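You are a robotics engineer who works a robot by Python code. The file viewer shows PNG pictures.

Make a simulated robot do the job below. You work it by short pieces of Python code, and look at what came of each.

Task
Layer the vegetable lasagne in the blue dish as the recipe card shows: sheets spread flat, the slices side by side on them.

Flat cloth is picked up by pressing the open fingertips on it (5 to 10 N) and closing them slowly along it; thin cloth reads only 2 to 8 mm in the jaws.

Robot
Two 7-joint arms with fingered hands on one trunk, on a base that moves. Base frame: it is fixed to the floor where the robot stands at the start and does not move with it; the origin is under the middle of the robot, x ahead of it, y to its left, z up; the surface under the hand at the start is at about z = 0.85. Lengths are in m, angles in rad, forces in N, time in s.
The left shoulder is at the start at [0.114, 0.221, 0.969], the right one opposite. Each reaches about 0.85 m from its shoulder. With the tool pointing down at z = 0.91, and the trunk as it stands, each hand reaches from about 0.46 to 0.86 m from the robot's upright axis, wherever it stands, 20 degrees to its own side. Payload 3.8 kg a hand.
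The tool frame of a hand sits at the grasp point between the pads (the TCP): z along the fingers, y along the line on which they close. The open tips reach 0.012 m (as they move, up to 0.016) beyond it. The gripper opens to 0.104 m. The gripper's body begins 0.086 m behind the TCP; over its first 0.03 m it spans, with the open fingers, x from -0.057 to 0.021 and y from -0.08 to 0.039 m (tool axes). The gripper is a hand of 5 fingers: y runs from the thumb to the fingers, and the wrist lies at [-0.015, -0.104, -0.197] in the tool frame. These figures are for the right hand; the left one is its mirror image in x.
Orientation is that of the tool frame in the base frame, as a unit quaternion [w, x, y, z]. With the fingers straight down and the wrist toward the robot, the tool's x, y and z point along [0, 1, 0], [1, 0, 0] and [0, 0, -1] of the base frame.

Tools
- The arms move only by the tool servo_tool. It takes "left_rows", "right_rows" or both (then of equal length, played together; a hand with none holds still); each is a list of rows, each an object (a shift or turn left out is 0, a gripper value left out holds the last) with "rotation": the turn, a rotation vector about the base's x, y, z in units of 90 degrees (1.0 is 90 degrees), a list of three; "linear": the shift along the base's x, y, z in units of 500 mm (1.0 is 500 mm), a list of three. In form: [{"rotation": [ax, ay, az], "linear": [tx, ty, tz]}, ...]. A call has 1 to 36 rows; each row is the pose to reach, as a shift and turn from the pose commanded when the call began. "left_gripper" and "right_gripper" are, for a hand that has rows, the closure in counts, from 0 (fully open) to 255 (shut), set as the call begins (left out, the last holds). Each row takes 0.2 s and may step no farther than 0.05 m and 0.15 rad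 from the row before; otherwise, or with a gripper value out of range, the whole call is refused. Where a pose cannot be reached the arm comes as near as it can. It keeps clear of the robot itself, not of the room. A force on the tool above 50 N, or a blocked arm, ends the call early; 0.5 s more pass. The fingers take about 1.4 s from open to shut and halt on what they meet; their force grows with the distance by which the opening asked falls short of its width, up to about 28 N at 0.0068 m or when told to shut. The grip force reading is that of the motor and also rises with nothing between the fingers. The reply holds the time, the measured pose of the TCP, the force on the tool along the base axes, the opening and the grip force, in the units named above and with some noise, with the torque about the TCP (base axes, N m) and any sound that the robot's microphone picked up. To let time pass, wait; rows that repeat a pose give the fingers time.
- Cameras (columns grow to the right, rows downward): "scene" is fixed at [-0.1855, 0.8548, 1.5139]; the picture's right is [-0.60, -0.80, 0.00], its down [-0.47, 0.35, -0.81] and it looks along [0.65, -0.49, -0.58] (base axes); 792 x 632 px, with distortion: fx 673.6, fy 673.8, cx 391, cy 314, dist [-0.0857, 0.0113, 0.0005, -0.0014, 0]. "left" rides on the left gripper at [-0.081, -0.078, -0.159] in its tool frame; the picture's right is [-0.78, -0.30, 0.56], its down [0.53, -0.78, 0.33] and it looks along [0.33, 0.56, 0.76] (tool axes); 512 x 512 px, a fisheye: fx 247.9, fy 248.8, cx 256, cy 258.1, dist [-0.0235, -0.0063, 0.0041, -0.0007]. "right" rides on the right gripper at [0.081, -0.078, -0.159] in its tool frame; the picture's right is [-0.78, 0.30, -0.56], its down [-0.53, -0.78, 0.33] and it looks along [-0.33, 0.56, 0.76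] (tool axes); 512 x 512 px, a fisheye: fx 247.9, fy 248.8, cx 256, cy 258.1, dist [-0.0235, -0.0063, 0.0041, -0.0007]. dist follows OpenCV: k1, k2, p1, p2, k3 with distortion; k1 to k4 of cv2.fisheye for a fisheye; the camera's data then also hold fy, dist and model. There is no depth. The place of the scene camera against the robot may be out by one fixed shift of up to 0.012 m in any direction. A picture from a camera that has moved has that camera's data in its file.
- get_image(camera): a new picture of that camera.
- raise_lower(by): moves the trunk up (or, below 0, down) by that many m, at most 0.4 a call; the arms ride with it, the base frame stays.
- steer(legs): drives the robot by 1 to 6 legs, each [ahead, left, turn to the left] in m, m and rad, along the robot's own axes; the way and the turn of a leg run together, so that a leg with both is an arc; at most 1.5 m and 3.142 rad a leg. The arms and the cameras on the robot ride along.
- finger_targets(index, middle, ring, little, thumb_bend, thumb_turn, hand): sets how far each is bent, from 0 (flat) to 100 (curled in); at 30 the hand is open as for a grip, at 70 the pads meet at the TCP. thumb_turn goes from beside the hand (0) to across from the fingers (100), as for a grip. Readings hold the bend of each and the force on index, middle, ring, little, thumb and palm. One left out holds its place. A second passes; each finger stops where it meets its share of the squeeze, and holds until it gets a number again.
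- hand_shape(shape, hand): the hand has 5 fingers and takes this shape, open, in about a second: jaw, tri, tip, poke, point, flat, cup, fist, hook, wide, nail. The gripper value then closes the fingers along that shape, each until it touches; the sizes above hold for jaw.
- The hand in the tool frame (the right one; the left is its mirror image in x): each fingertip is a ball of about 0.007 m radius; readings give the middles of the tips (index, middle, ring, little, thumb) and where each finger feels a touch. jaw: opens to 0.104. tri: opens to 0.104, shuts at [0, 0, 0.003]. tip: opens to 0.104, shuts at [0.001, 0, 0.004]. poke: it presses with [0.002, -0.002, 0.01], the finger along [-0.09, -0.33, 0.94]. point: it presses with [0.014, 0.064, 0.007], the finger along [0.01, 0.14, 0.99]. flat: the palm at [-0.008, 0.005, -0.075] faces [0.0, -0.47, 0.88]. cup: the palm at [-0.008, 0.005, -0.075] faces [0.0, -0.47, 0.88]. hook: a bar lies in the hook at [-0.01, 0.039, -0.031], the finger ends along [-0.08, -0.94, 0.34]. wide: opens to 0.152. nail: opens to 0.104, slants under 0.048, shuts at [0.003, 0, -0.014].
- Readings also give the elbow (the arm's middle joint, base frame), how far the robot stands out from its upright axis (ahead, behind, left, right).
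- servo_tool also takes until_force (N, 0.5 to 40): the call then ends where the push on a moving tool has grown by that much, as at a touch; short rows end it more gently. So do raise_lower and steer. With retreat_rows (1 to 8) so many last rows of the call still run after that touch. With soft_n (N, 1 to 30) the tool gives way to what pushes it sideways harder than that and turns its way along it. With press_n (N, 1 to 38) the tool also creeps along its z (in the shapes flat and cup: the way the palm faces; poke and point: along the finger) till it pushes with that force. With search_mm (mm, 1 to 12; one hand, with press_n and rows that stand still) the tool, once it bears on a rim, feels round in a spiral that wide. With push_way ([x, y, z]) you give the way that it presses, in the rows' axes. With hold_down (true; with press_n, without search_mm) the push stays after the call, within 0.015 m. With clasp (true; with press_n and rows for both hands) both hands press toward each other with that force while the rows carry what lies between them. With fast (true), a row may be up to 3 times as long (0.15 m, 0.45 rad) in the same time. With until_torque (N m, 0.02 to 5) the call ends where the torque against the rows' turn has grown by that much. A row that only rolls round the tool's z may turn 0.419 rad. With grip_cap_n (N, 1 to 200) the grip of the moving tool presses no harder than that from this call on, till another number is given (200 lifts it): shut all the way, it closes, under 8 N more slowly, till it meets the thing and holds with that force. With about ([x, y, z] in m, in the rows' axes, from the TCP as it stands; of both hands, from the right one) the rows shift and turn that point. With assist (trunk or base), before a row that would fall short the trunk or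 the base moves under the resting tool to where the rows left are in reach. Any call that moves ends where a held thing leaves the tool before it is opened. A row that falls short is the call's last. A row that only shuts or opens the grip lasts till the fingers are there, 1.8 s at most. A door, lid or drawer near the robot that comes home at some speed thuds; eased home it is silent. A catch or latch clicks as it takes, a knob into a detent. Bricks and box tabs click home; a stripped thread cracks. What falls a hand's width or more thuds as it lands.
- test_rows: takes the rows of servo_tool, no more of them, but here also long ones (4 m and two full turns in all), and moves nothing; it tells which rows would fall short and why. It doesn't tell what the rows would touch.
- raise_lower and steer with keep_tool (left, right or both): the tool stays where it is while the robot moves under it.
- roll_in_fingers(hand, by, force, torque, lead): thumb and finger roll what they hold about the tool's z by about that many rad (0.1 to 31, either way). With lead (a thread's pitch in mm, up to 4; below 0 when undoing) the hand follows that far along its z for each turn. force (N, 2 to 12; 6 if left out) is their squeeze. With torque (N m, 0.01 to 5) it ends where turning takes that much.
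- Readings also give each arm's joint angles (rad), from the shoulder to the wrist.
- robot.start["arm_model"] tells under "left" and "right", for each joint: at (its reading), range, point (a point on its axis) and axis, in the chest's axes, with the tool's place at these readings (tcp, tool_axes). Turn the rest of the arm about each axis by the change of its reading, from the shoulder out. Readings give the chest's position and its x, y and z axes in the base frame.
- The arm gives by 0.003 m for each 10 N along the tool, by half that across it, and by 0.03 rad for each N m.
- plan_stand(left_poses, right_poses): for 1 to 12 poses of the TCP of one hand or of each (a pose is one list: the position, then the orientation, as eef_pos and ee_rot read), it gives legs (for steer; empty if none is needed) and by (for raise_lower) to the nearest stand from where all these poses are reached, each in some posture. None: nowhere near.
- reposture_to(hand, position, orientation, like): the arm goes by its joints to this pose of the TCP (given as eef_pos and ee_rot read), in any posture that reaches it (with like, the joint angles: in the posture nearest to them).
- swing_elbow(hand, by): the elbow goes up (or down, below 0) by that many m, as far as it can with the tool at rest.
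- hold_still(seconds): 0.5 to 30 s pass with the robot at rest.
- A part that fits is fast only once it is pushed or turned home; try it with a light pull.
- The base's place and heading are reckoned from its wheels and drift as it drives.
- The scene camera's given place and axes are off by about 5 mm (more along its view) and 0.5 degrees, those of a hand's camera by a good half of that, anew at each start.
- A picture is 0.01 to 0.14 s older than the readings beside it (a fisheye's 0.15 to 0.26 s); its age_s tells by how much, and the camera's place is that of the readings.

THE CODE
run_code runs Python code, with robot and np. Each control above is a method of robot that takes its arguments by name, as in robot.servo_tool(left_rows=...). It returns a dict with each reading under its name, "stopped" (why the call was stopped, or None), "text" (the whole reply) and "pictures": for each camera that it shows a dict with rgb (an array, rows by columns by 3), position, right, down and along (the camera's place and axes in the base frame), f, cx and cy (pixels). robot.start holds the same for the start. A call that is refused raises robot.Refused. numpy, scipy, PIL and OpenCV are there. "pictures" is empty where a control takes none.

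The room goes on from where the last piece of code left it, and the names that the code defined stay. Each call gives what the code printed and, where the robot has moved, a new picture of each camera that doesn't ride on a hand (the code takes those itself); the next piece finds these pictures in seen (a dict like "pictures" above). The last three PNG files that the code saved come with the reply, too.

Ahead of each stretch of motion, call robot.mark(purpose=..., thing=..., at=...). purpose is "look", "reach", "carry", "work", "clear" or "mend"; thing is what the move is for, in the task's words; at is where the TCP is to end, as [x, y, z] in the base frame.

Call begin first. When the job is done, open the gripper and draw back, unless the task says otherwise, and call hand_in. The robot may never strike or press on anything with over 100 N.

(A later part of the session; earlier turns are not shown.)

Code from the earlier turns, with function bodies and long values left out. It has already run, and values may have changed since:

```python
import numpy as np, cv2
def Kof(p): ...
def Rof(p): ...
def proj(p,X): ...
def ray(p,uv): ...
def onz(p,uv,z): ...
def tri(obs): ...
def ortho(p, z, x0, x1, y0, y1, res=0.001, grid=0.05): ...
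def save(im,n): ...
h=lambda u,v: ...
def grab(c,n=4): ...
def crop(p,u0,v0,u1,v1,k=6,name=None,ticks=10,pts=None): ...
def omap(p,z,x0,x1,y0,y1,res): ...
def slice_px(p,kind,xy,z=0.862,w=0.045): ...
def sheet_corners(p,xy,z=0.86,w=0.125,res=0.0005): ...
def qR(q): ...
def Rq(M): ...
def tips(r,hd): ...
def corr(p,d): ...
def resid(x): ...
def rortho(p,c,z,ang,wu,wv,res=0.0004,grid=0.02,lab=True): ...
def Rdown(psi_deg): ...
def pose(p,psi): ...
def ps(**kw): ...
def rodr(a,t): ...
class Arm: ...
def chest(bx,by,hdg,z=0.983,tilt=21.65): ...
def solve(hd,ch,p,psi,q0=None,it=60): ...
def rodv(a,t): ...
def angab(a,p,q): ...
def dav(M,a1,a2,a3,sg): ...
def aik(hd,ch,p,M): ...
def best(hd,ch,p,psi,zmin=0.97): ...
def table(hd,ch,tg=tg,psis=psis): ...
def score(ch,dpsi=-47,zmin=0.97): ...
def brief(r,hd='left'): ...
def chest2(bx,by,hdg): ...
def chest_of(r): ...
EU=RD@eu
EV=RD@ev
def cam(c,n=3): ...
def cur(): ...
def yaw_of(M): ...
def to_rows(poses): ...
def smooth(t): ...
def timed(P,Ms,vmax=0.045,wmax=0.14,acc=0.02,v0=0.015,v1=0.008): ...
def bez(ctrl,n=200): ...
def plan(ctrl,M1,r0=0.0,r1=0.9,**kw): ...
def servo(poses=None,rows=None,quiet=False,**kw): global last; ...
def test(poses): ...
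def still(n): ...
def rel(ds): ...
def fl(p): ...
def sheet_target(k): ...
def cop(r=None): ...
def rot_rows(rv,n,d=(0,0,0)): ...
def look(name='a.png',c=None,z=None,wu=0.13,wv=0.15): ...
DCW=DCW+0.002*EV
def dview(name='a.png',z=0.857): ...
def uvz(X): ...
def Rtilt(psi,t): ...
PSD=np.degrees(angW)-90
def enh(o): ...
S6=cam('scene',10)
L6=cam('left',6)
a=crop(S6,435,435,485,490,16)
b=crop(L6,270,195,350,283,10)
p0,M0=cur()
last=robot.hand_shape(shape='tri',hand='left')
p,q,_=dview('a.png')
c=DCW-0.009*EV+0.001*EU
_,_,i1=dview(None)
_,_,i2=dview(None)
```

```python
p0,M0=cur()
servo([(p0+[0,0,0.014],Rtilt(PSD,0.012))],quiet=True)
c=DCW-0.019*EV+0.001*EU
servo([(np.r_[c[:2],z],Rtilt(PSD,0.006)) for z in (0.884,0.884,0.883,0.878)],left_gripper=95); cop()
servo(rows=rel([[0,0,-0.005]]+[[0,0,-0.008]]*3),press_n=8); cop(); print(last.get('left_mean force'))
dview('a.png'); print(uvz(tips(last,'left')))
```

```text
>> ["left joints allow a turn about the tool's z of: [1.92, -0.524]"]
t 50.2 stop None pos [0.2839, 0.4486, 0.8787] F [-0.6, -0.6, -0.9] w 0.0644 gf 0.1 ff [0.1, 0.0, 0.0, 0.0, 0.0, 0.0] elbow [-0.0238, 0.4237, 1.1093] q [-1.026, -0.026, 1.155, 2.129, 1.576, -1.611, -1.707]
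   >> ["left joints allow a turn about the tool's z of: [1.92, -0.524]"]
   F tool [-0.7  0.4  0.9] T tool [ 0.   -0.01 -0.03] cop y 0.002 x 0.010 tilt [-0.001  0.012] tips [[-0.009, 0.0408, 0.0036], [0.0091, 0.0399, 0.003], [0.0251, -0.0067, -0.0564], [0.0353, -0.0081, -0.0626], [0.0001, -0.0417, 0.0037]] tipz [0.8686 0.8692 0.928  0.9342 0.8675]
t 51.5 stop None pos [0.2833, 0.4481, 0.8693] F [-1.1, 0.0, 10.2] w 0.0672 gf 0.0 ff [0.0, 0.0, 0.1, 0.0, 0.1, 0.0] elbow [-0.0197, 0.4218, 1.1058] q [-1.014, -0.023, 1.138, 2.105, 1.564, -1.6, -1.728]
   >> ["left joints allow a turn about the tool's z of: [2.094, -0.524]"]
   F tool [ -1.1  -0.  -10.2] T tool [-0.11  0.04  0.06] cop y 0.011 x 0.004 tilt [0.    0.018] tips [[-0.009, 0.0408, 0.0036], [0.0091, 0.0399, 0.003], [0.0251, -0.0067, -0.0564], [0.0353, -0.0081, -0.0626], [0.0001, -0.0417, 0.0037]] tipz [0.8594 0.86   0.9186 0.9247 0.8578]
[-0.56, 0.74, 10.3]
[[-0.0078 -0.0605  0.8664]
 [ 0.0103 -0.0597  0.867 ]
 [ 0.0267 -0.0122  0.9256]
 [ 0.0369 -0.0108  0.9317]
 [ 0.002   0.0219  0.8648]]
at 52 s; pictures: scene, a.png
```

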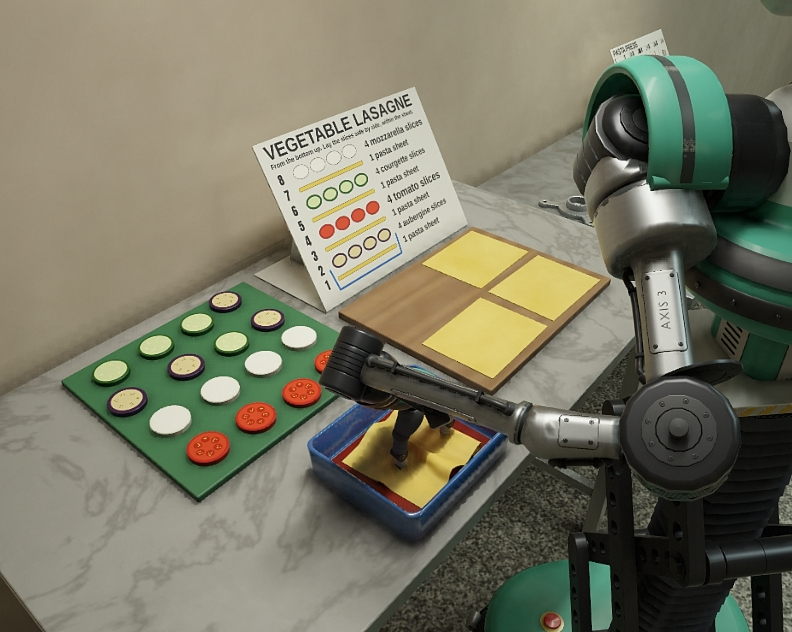

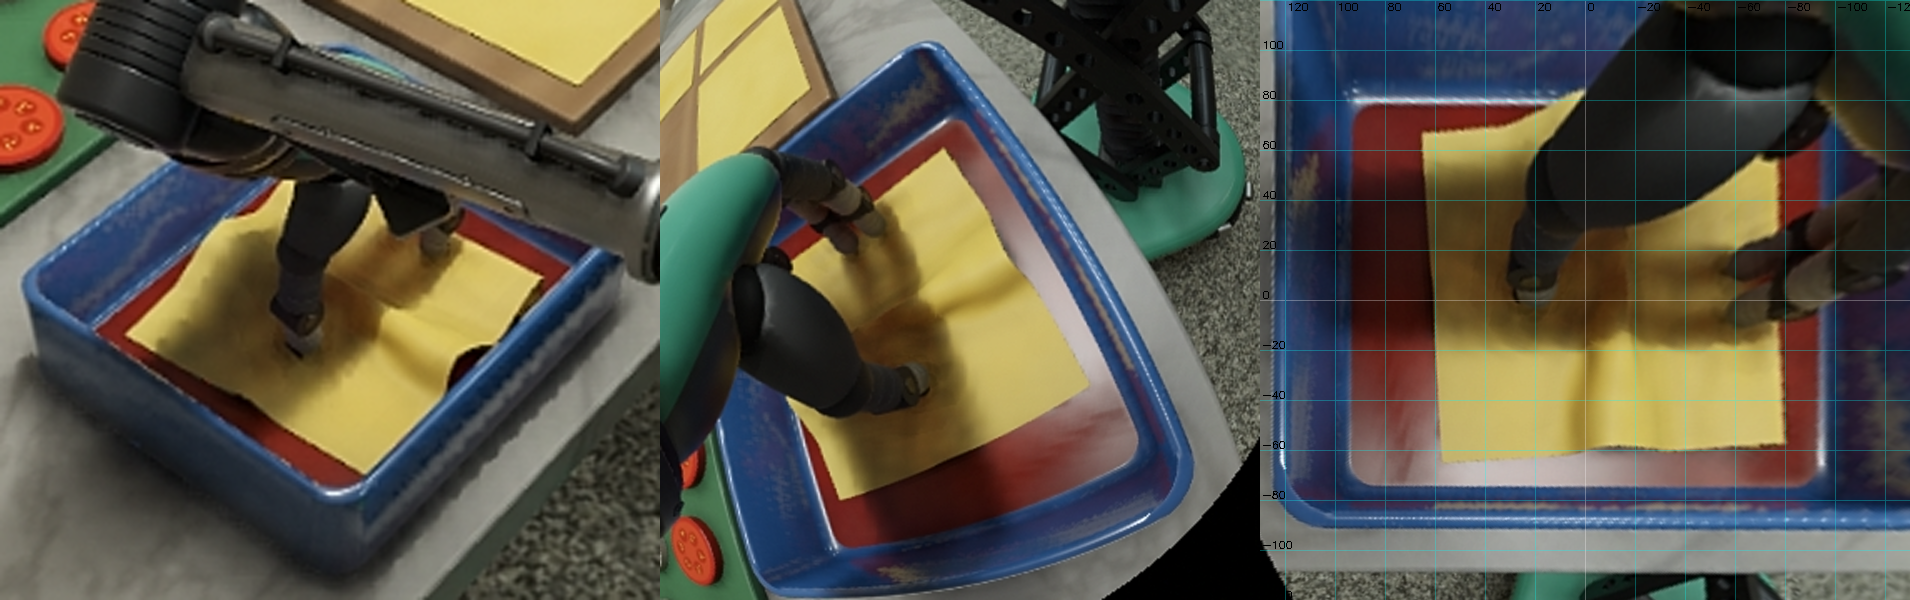

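```python
servo(rows=still(6),press_n=6,left_gripper=255,grip_cap_n=14); cop()
_,_,i1=dview(None)
if last['left_grip_width']>0.002:
    p0,M0=cur()
    servo([(p0+[0,0,z],Rtilt(PSD,0.0)) for z in (0.006,0.016,0.026,0.032)]); cop()
p,q,i2=dview(None); save(np.vstack([i1,i2]),'a.png'); save(crop(q,400,410,500,500,10),'b.png')
```

```text
t 53.3 stop None pos [0.2825, 0.447, 0.8713] F [0.5, -1.3, 5.9] w 0.0341 gf 0.0 ff [0.1, 0.0, 0.0, 0.0, 0.0, 0.0] elbow [-0.0197, 0.4218, 1.1058] q [-1.016, -0.023, 1.138, 2.105, 1.566, -1.602, -1.724]
   >> ["left joints allow a turn about the tool's z of: [2.094, -0.524]"]
   F tool [ 0.2  1.5 -5.9] T tool [-0.16 -0.06 -0.03] cop y 0.028 x -0.009 tilt [-0.002  0.02 ] tips [[-0.0087, 0.0235, 0.0041], [0.0087, 0.0206, 0.0038], [0.0251, -0.0067, -0.0564], [0.0353, -0.0081, -0.0626], [-0.0003, -0.0259, 0.0035]] tipz [0.8607 0.8609 0.9205 0.9267 0.8603]
t 55.0 stop None pos [0.2819, 0.4491, 0.8993] F [-0.6, 0.9, 0.1] w 0.0012 gf 13.9 ff [0.0, 0.1, 0.1, 0.1, 0.0, 0.0] elbow [-0.0268, 0.4237, 1.1187] q [-1.051, -0.028, 1.197, 2.187, 1.597, -1.627, -1.655]
   >> ["left joints allow a turn about the tool's z of: [1.571, -0.524]"]
   F tool [-0.4 -1.  -0.1] T tool [ 0.   -0.01 -0.02]  tilt [-0.003 -0.012] tips [[-0.0081, 0.0195, 0.0027], [0.0079, 0.0041, 0.0056], [0.0251, -0.0067, -0.0564], [0.0353, -0.0081, -0.0626], [-0.0007, -0.0088, 0.0041]] tipz [0.8894 0.8866 0.9487 0.9549 0.8883]
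at 55 s; pictures: scene, a.png, b.png
```

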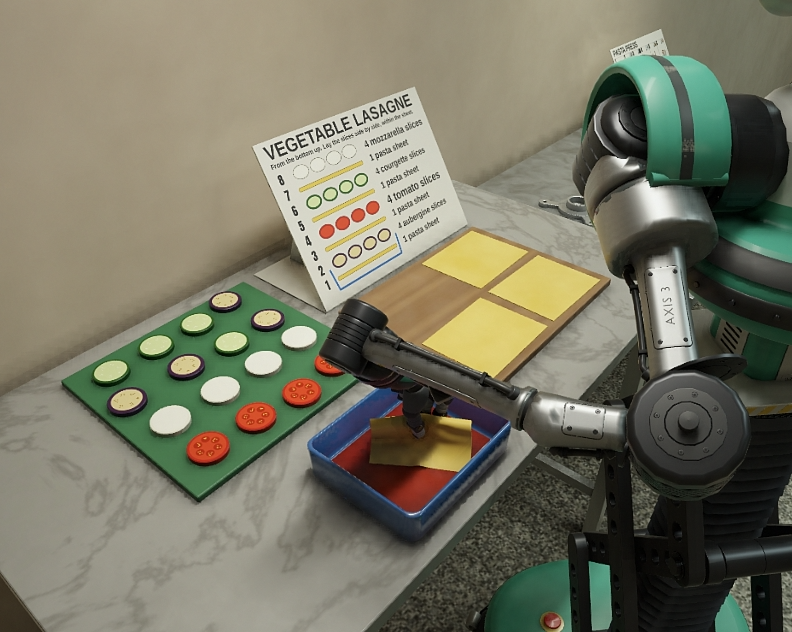

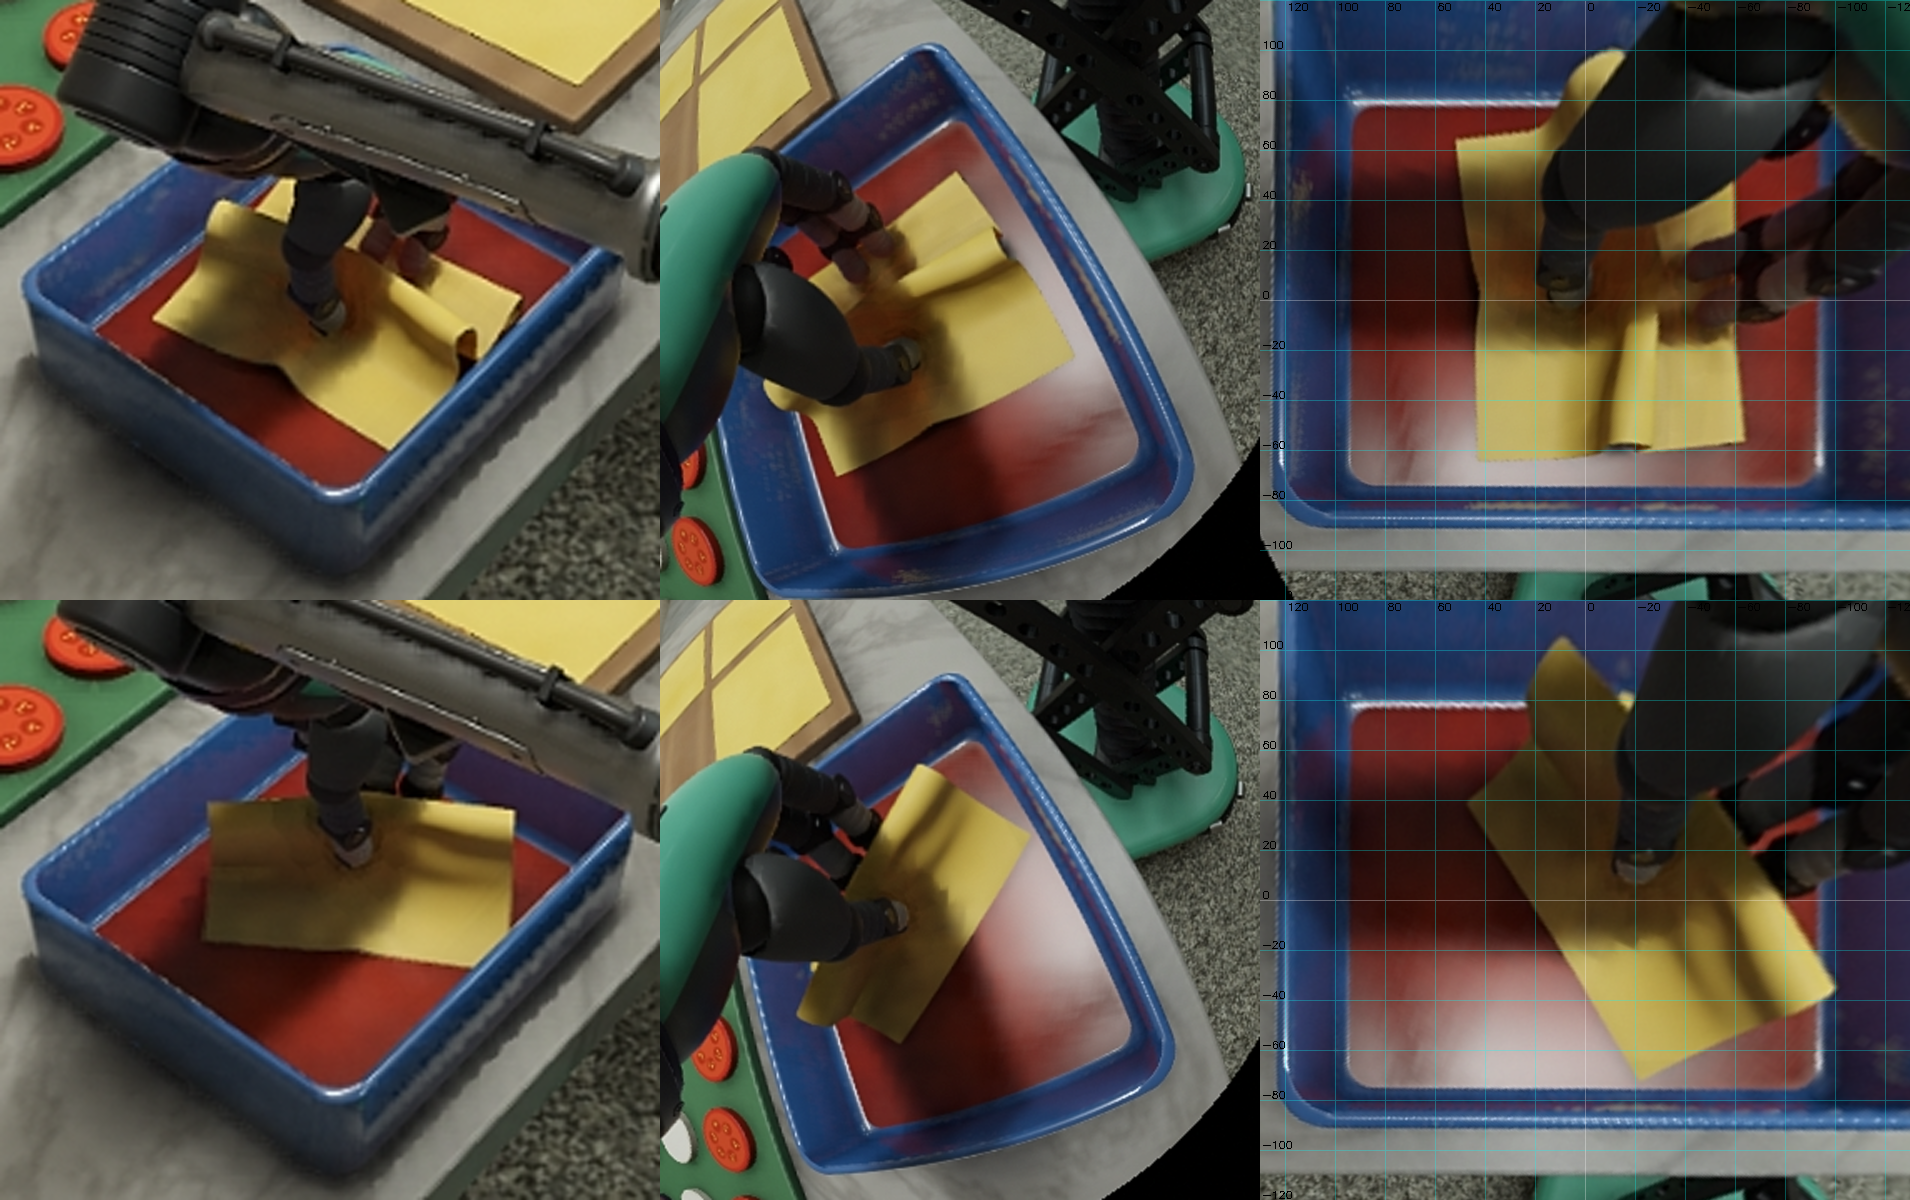

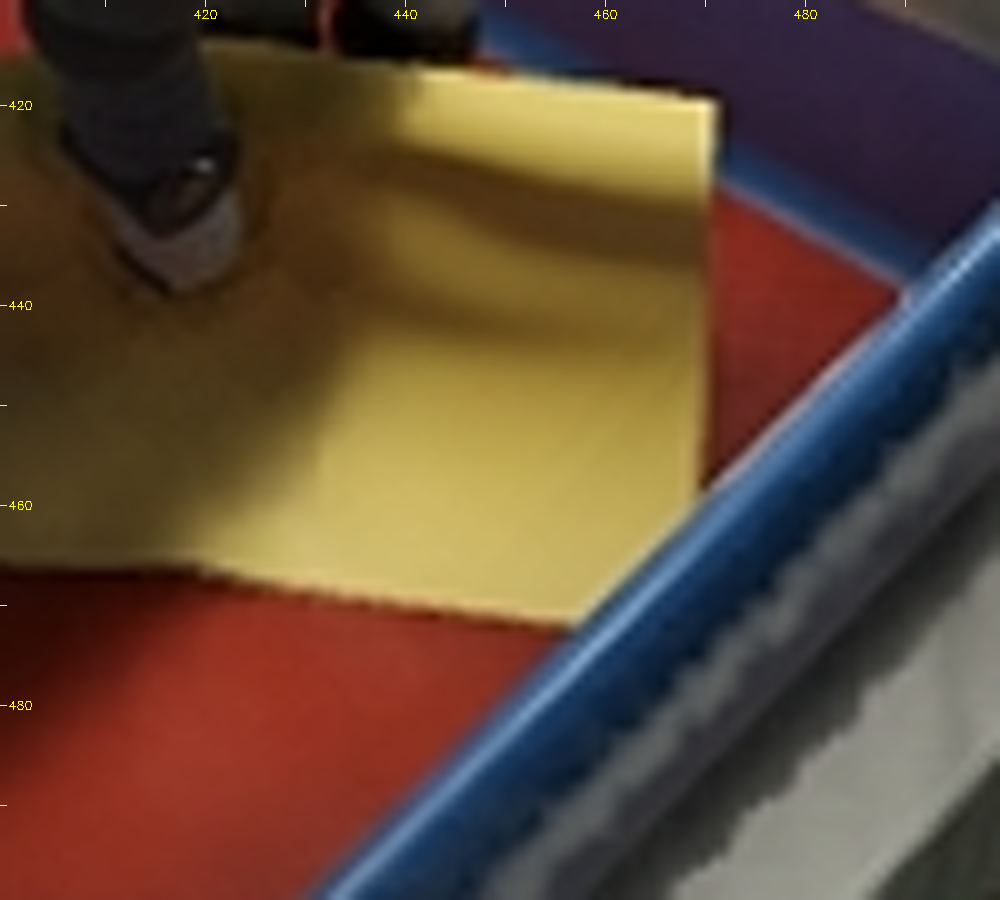

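```python
print(last['left_bend'])
last=robot.finger_targets(hand='left',index=74); brief(last); cop(); print(last['left_bend'])
p,q,_=dview('a.png'); save(crop(q,400,410,500,500,10),'b.png')
```

```text
[61.0, 70.0, 96.0, 97.0, 71.0, 100.0]
t 57.1 stop None pos [0.282, 0.449, 0.8991] F [-0.6, 0.2, -0.8] w 0.0009 gf 0.1 ff [0.1, 0.0, 0.0, 0.1, 0.0, 0.0] elbow [-0.0268, 0.4237, 1.1187] q [-1.051, -0.028, 1.196, 2.187, 1.595, -1.627, -1.655]
   F tool [-0.5 -0.3  0.8] T tool [ 0.01  0.01 -0.  ] cop y 0.009 x -0.015 tilt [-0.003 -0.012] tips [[-0.0067, 0.0147, 0.0031], [0.0076, 0.0028, 0.0071], [0.0249, -0.0061, -0.0657], [0.0376, -0.0067, -0.0695], [-0.0065, -0.0016, 0.0018]] tipz [0.8888 0.8849 0.9578 0.9616 0.8903]
[65.0, 70.0, 100.0, 100.0, 70.0, 100.0]
at 57 s; pictures: scene, a.png, b.png
```

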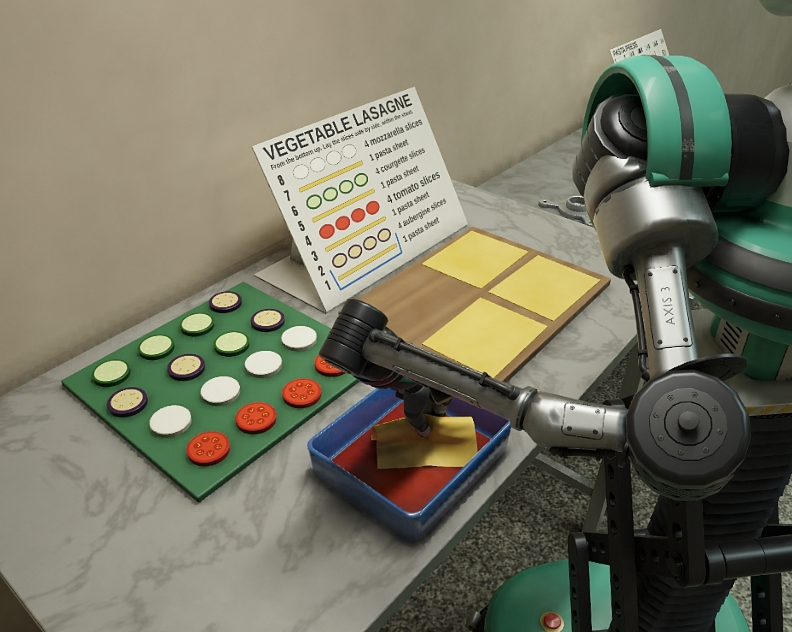

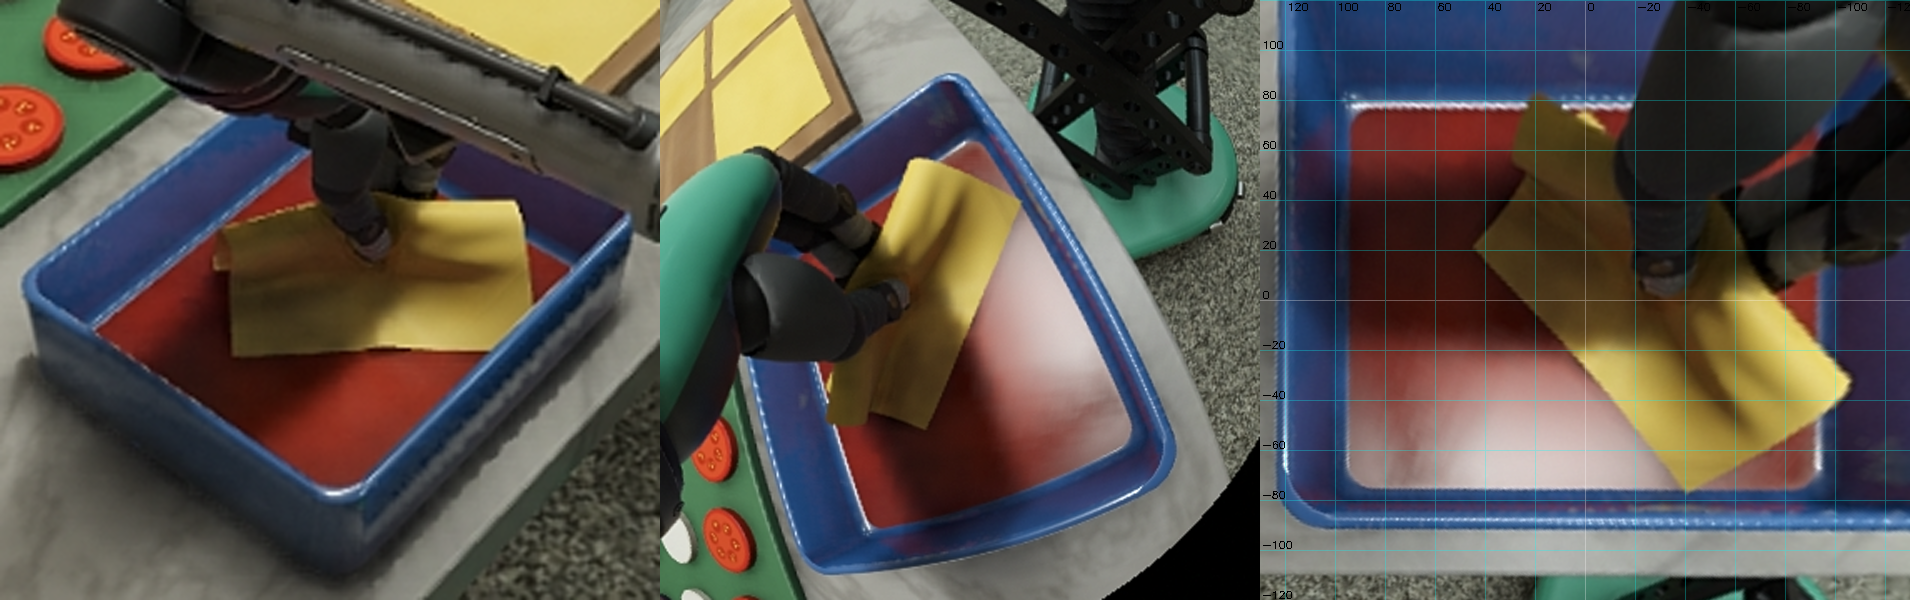

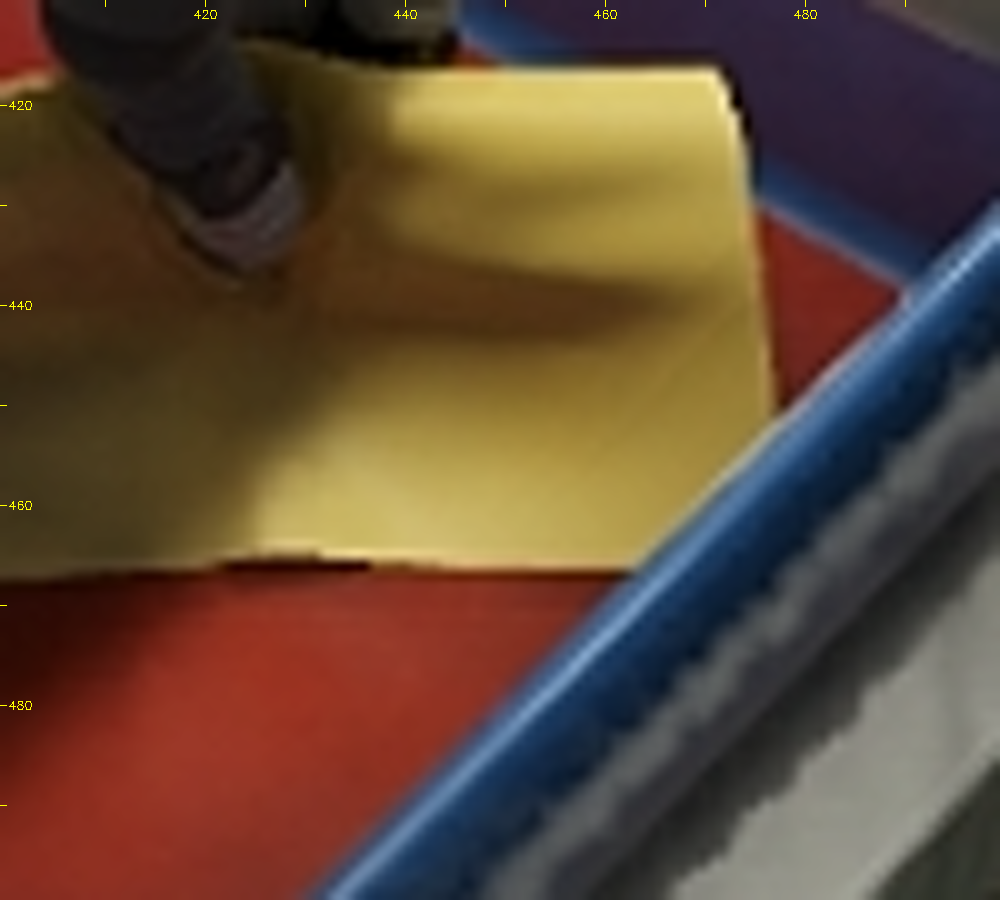

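```python
c=DCW-0.012*EV
p0,M0=cur()
pl=plan([[p0[0],p0[1],0.918],[c[0],c[1],0.922]],Rdown(PSD-42),r0=0.1,r1=1.0,vmax=0.02,wmax=0.12)
test(pl)
servo(pl); cop()
p,q,_=dview('a.png'); save(crop(q,340,380,500,500,8),'b.png')
```

```text
7 every row is in reach
left fingertips at the last pose, as now bent (base frame): [[0.268, 0.447, 0.92], [0.286, 0.449, 0.917], [0.306, 0.449, 0.988], [0.316, 0.443, 0.993], [0.276, 0.459, 0.921]]
t 59.0 stop None pos [0.2813, 0.4559, 0.9225] F [-0.1, -0.9, -1.6] w 0.0007 gf 0.0 ff [0.0, 0.0, 0.0, 0.1, 0.0, 0.0] elbow [0.0229, 0.4889, 1.1407] q [-1.124, 0.258, 1.15, 2.159, 1.634, -1.89, -2.068]
   >> ["left joints allow a turn about the tool's z of: [0.524, -1.396]"]
   F tool [0.4 0.8 1.6] T tool [-0.02  0.   -0.02] cop y -0.014 x -0.001 tilt [-0.001  0.002] tips [[-0.0067, 0.0147, 0.0031], [0.0071, 0.0014, 0.0051], [0.0249, -0.0061, -0.0657], [0.0376, -0.0067, -0.0695], [-0.0068, -0.0011, 0.002]] tipz [0.9124 0.9104 0.9811 0.9849 0.9135]
at 59 s; pictures: scene, a.png, b.png
```

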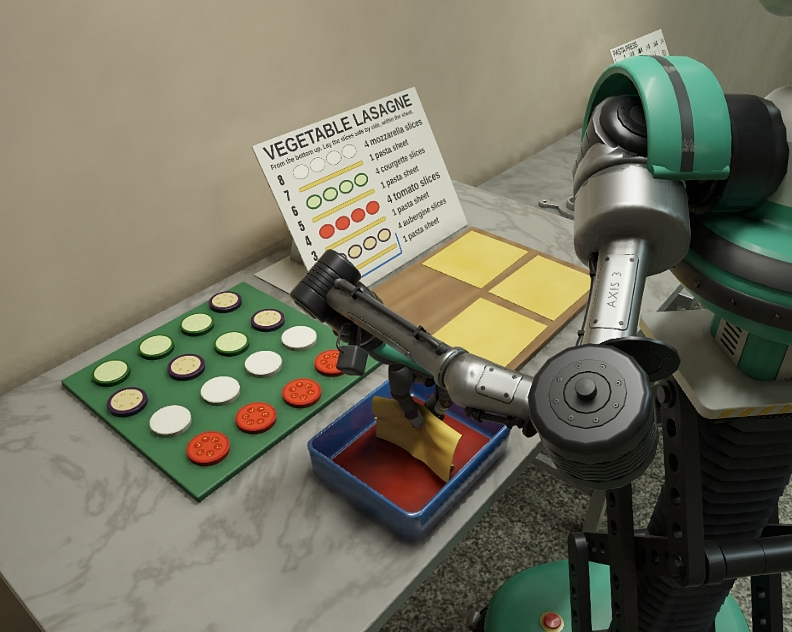

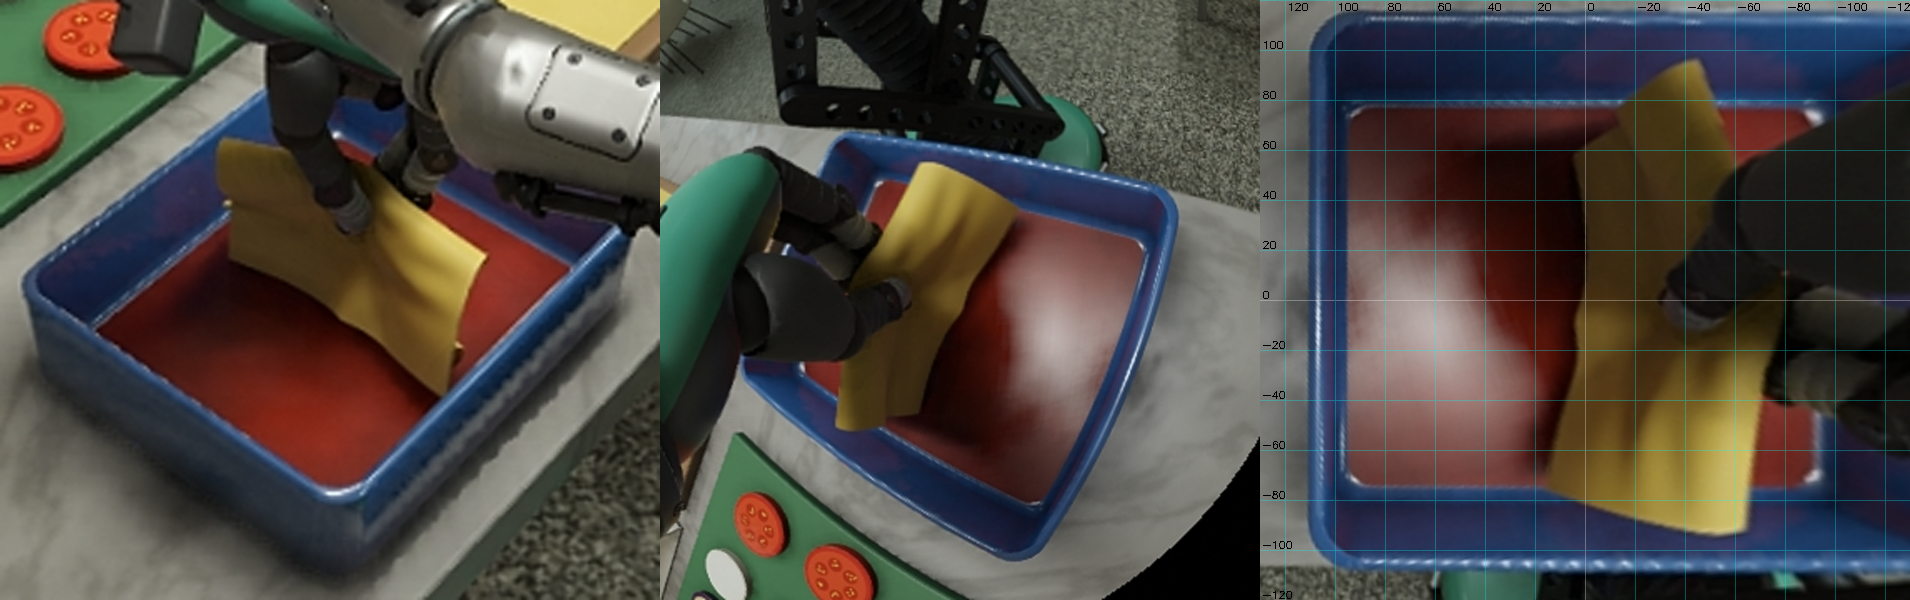

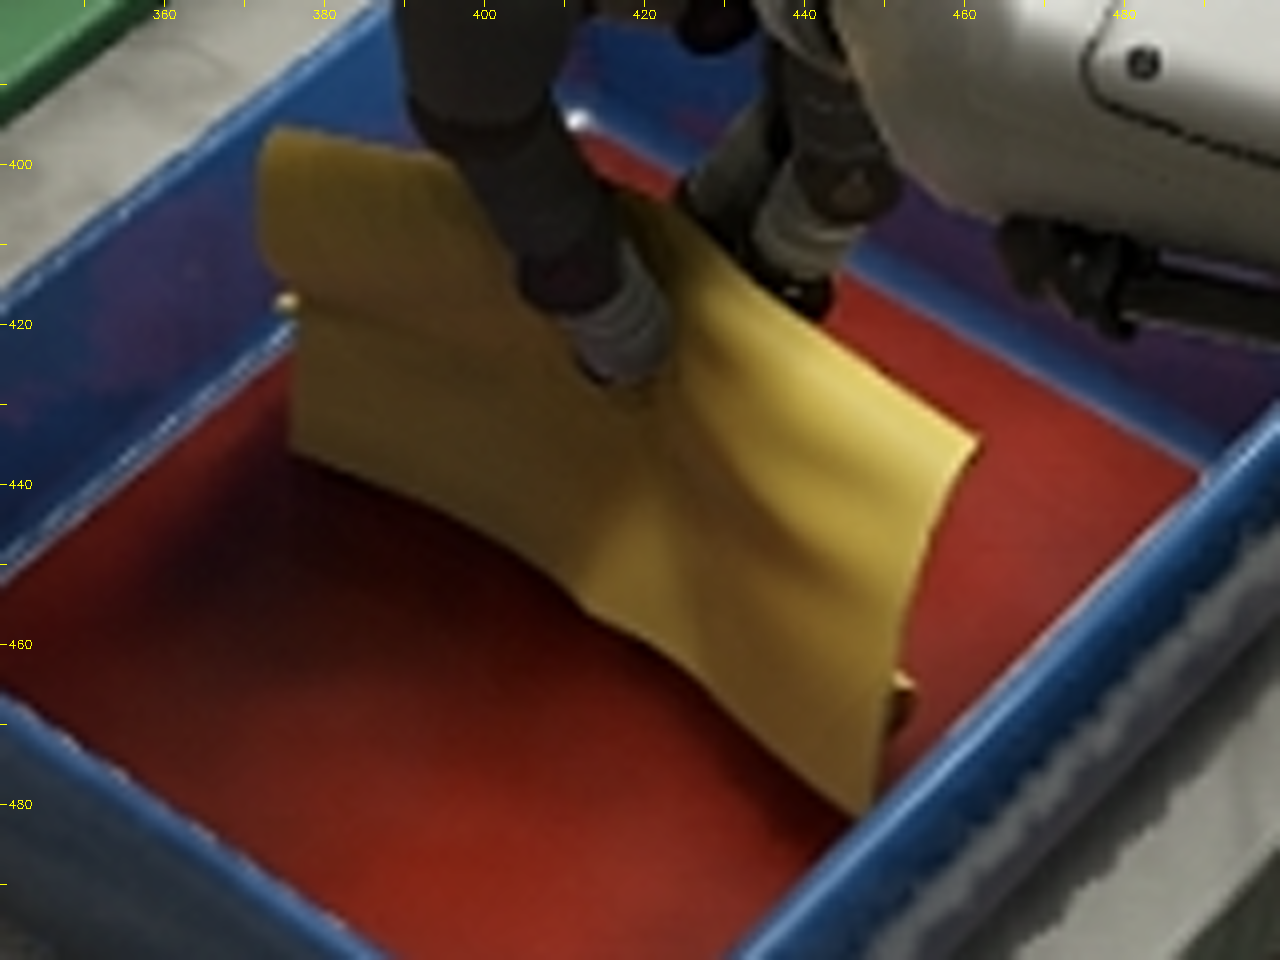

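```python
S7=cam('scene',12); L7=cam('left',8)
def onu(p,uv,u):
    rr=ray(p,uv)[0]; t=((DCW+u*EU-p['position'])@EU)/(rr@EU); return uvz(p['position']+t*rr)[0]
a=crop(S7,435,425,475,490,14); 
g=np.clip(255*(a/255.)**0.6,0,255).astype(np.uint8)
b=crop(L7,220,215,350,397,5); save(np.hstack([g,np.clip(255*(b/255.)**0.7,0,255).astype(np.uint8)]),'a.png')
for nm,su,lu in [('near thumb corner',(447.5,482.5),(345,261)),('near ridge',(462,434.5),(288,227)),('far thumb corner',(376,436),(285,378)),('far ridge',(373,396),(236,387))]:
    X,e=tri([(S7,su),(L7,lu)]); print(nm,uvz(X),e)
for u in (-0.06,-0.068): print('knee',onu(S7,(453.5,465),u),onu(S7,(451,471.5),u))
print('far knee',onu(S7,(375,417),0.06))
```

```text
near thumb corner [[-0.0674  0.0166  0.8691]] [0.0041 0.0041]
near ridge [[-0.0657 -0.0137  0.9288]] [0.0022 0.0022]
far thumb corner [[0.0562 0.0056 0.8632]] [0.0009 0.0009]
far ridge [[6.36e-02 7.00e-04 9.28e-01]] [0.0002 0.0002]
knee [-0.06   -0.0113  0.8751] [-0.06   -0.0067  0.867 ]
knee [-0.068   0.0013  0.8917] [-0.068   0.0057  0.8837]
far knee [0.06   0.0013 0.8932]
at 59 s; pictures: a.png
```

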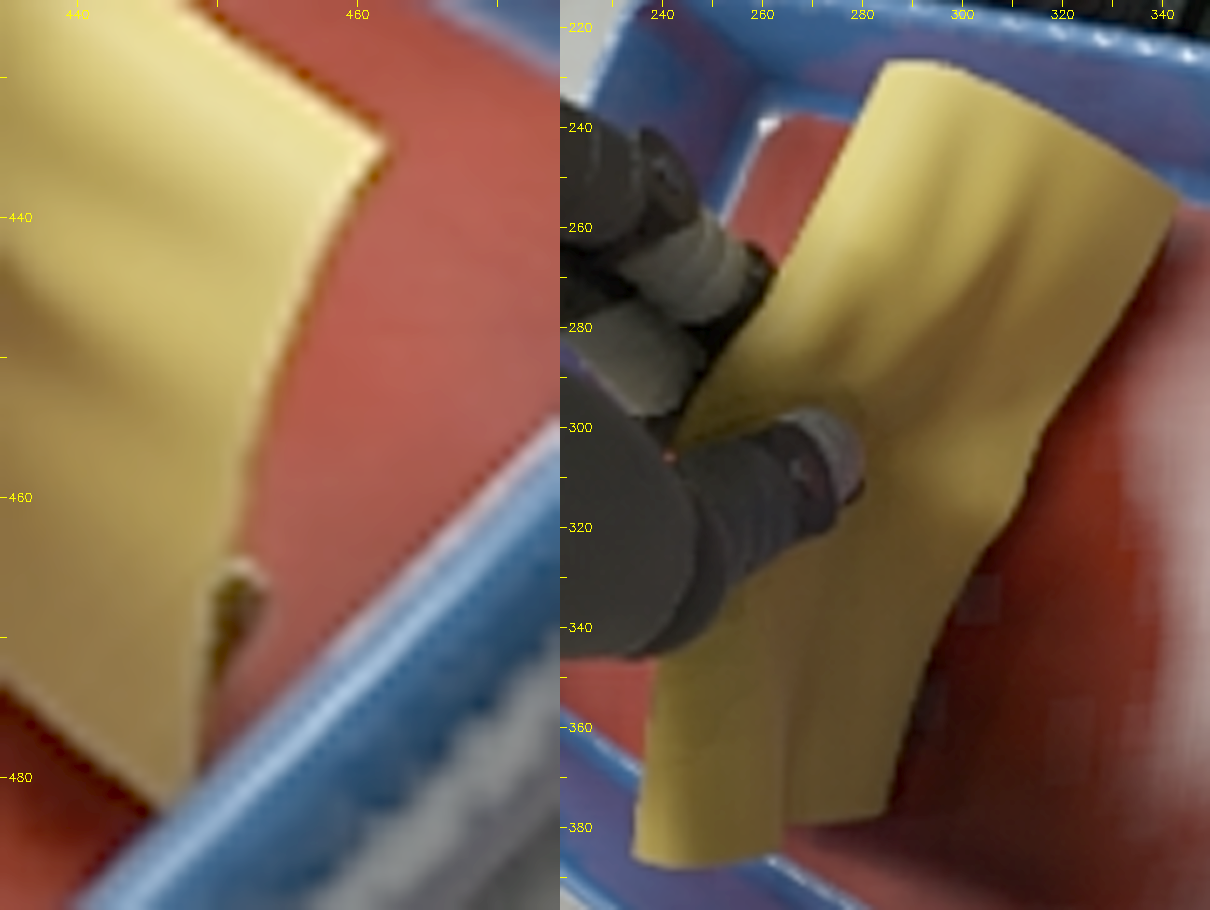

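```python
def Rroll(psi,a): return rodr(EU,-a)@Rdown(psi)
def D(u,v,z): return np.r_[(DCW+u*EU+v*EV)[:2],z]
for a in (0.4,0.6,0.8):
    for z in (0.92,0.87):
        o=aik('left',chest_of(last),D(0,-0.02,z),Rroll(PSD-40,a)); i=np.argmax(o[1]); print(a,z,o[1][i].round(2),o[2][i].round(3),uvz(o[3]))
pl=plan([D(0.002,-0.005,0.922)],Rroll(PSD-40,0.6),r1=1.0,wmax=0.12)
test(pl)
servo(pl); cop()
p,q,_=dview('a.png'); save(np.clip(255*(crop(q,340,380,500,500,8)/255.)**0.7,0,255).astype(np.uint8),'b.png')
```

```text
0.4 0.92 0.6 [0.405 0.437 1.348] [[0.0786 0.1217 1.0743]]
0.4 0.87 0.62 [0.348 0.499 1.336] [[0.0786 0.1217 1.0243]]
0.6 0.92 0.58 [0.314 0.516 1.352] [[0.0786 0.1495 1.0431]]
0.6 0.87 0.62 [0.315 0.528 1.306] [[0.0786 0.1495 0.9931]]
0.8 0.92 0.4 [0.288 0.539 1.315] [[0.0786 0.1705 1.0069]]
0.8 0.87 0.38 [0.317 0.531 1.264] [[0.0786 0.1705 0.9569]]
8 every row is in reach
left fingertips at the last pose, as now bent (base frame): [[0.268, 0.452, 0.923], [0.286, 0.456, 0.921], [0.297, 0.494, 0.982], [0.306, 0.492, 0.991], [0.275, 0.464, 0.917]]
t 61.4 stop None pos [0.28, 0.4623, 0.9234] F [0.1, 0.3, -0.1] w 0.0006 gf 0.1 ff [0.1, 0.1, 0.1, 0.0, 0.1, 0.1] elbow [0.0388, 0.4961, 1.1314] q [-1.08, 0.314, 1.11, 1.707, 2.068, -2.011, -2.473]
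   >> ["left joints allow a turn about the tool's z of: [0.349, -2.094]"]
   F tool [-0.1 -0.3 -0.1] T tool [-0.01 -0.03 -0.01]  tilt [0.362 0.429] tips [[-0.0071, 0.0138, 0.0037], [0.0064, -0.0001, 0.004], [0.0249, -0.0061, -0.0657], [0.0376, -0.0067, -0.0695], [-0.0068, -0.0011, 0.002]] tipz [0.9167 0.9154 0.9772 0.9846 0.9118]
at 62 s; pictures: scene, a.png, b.png
```

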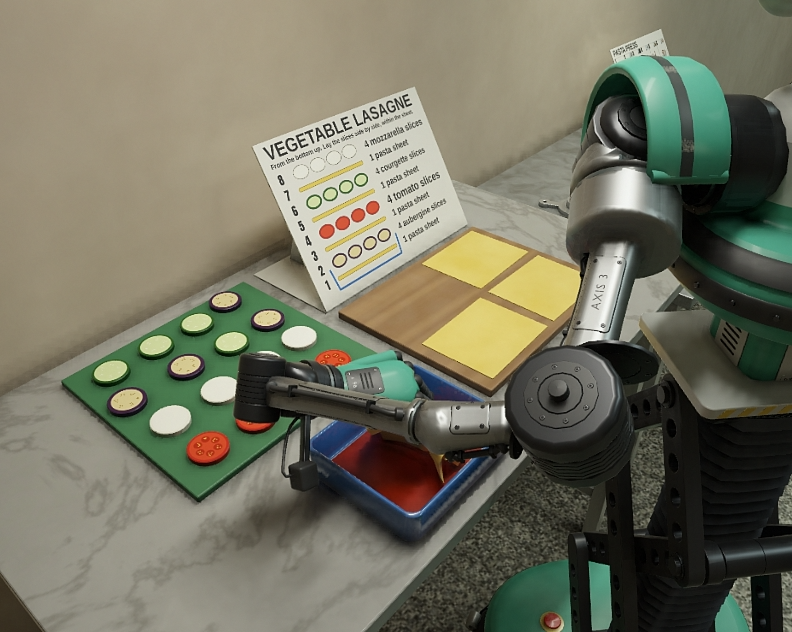

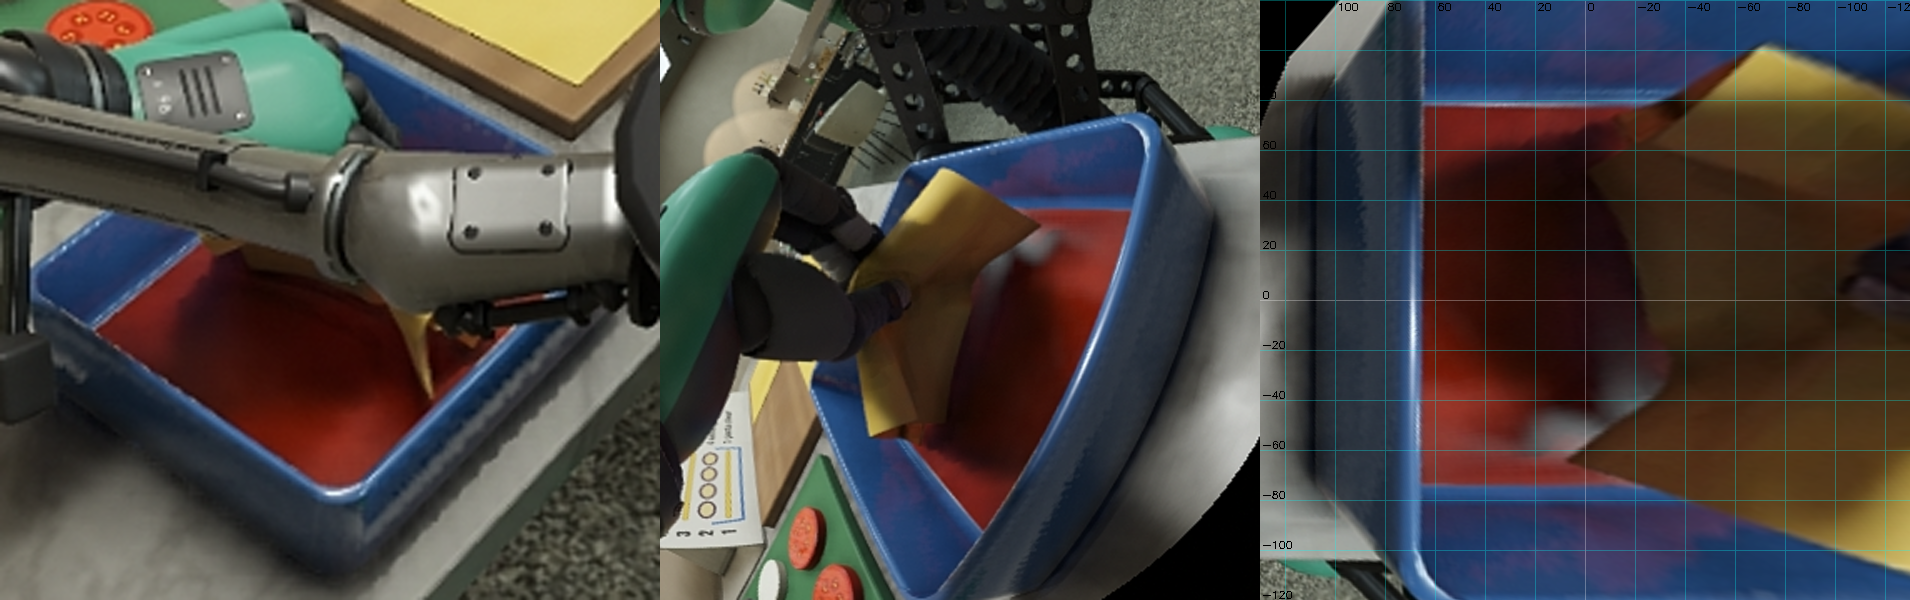

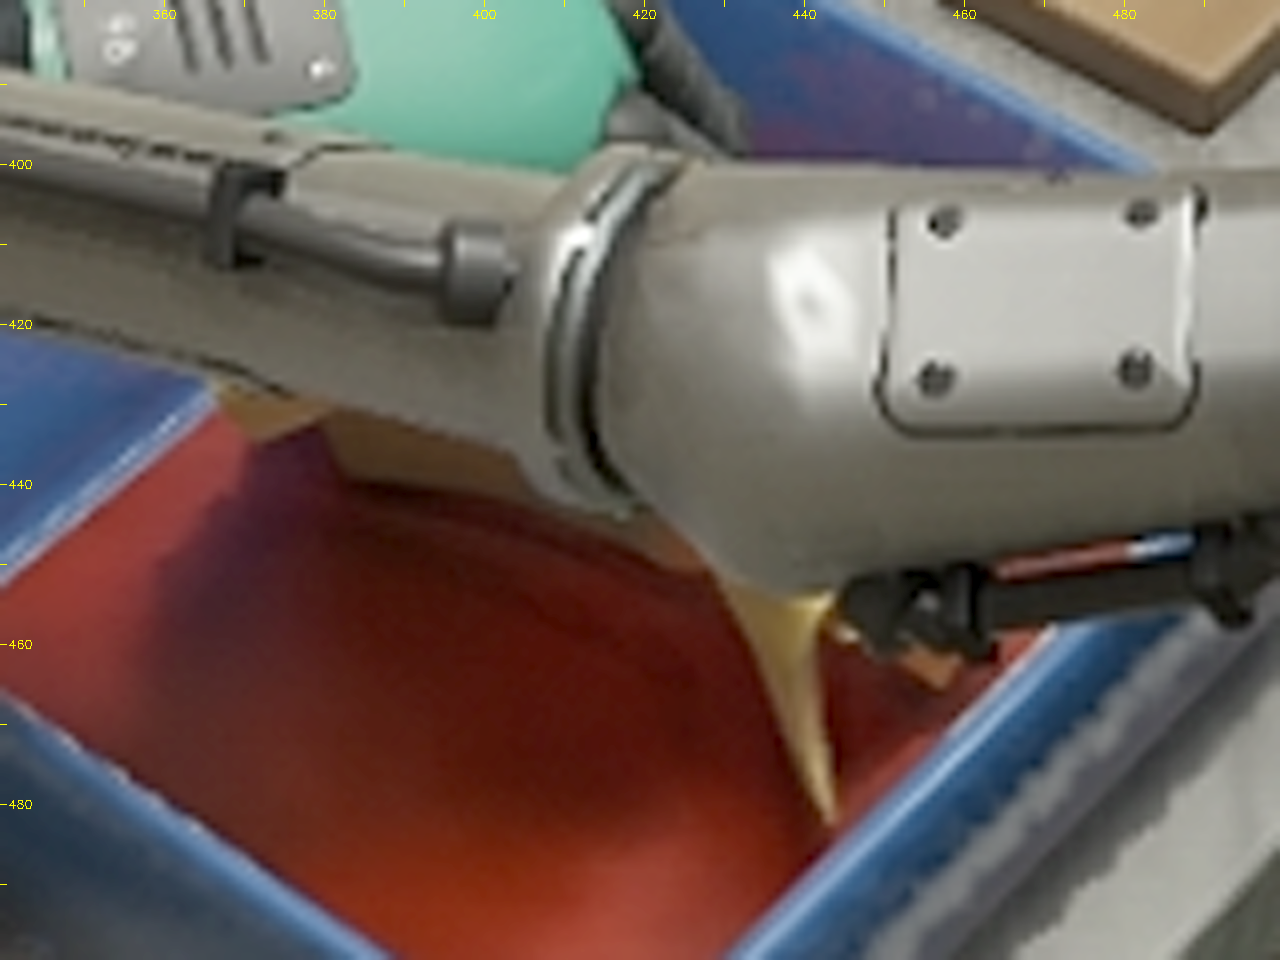

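```python
print(onu(q,(458,465),-0.062),onu(q,(443.5,482.5),-0.066))
pl=[(D(0.002,v,z),Rroll(PSD-40,0.6)) for v,z in [(-0.008,0.918),(-0.016,0.912),(-0.025,0.906),(-0.032,0.902)]]
test(pl)
servo(pl); cop()
p,q,_=dview('a.png'); save(np.clip(255*(crop(q,340,390,500,510,8)/255.)**0.7,0,255).astype(np.uint8),'b.png')
```

```text
[-0.062  -0.0187  0.8702] [-0.066   0.0176  0.8725]
4 every row is in reach
left fingertips at the last pose, as now bent (base frame): [[0.274, 0.426, 0.901], [0.293, 0.431, 0.9], [0.303, 0.468, 0.961], [0.313, 0.467, 0.969], [0.281, 0.438, 0.896]]
t 64.0 stop None pos [0.2862, 0.4362, 0.9001] F [0.2, -0.3, 0.3] w 0.0006 gf 0.1 ff [0.1, 0.0, 0.1, 0.0, 0.0, 0.0] elbow [0.0345, 0.4862, 1.1163] q [-1.035, 0.291, 1.04, 1.738, 2.025, -1.953, -2.454]
   >> ["left joints allow a turn about the tool's z of: [0.698, -2.094]"]
   F tool [ 0.4  0.3 -0.1] T tool [-0.    0.01 -0.02]  tilt [0.361 0.436] tips [[-0.0071, 0.0138, 0.0037], [0.0064, -0.0001, 0.004], [0.0249, -0.0061, -0.0657], [0.0376, -0.0067, -0.0695], [-0.0068, -0.0011, 0.002]] tipz [0.8935 0.8921 0.9536 0.961  0.8885]
at 64 s; pictures: scene, a.png, b.png
```

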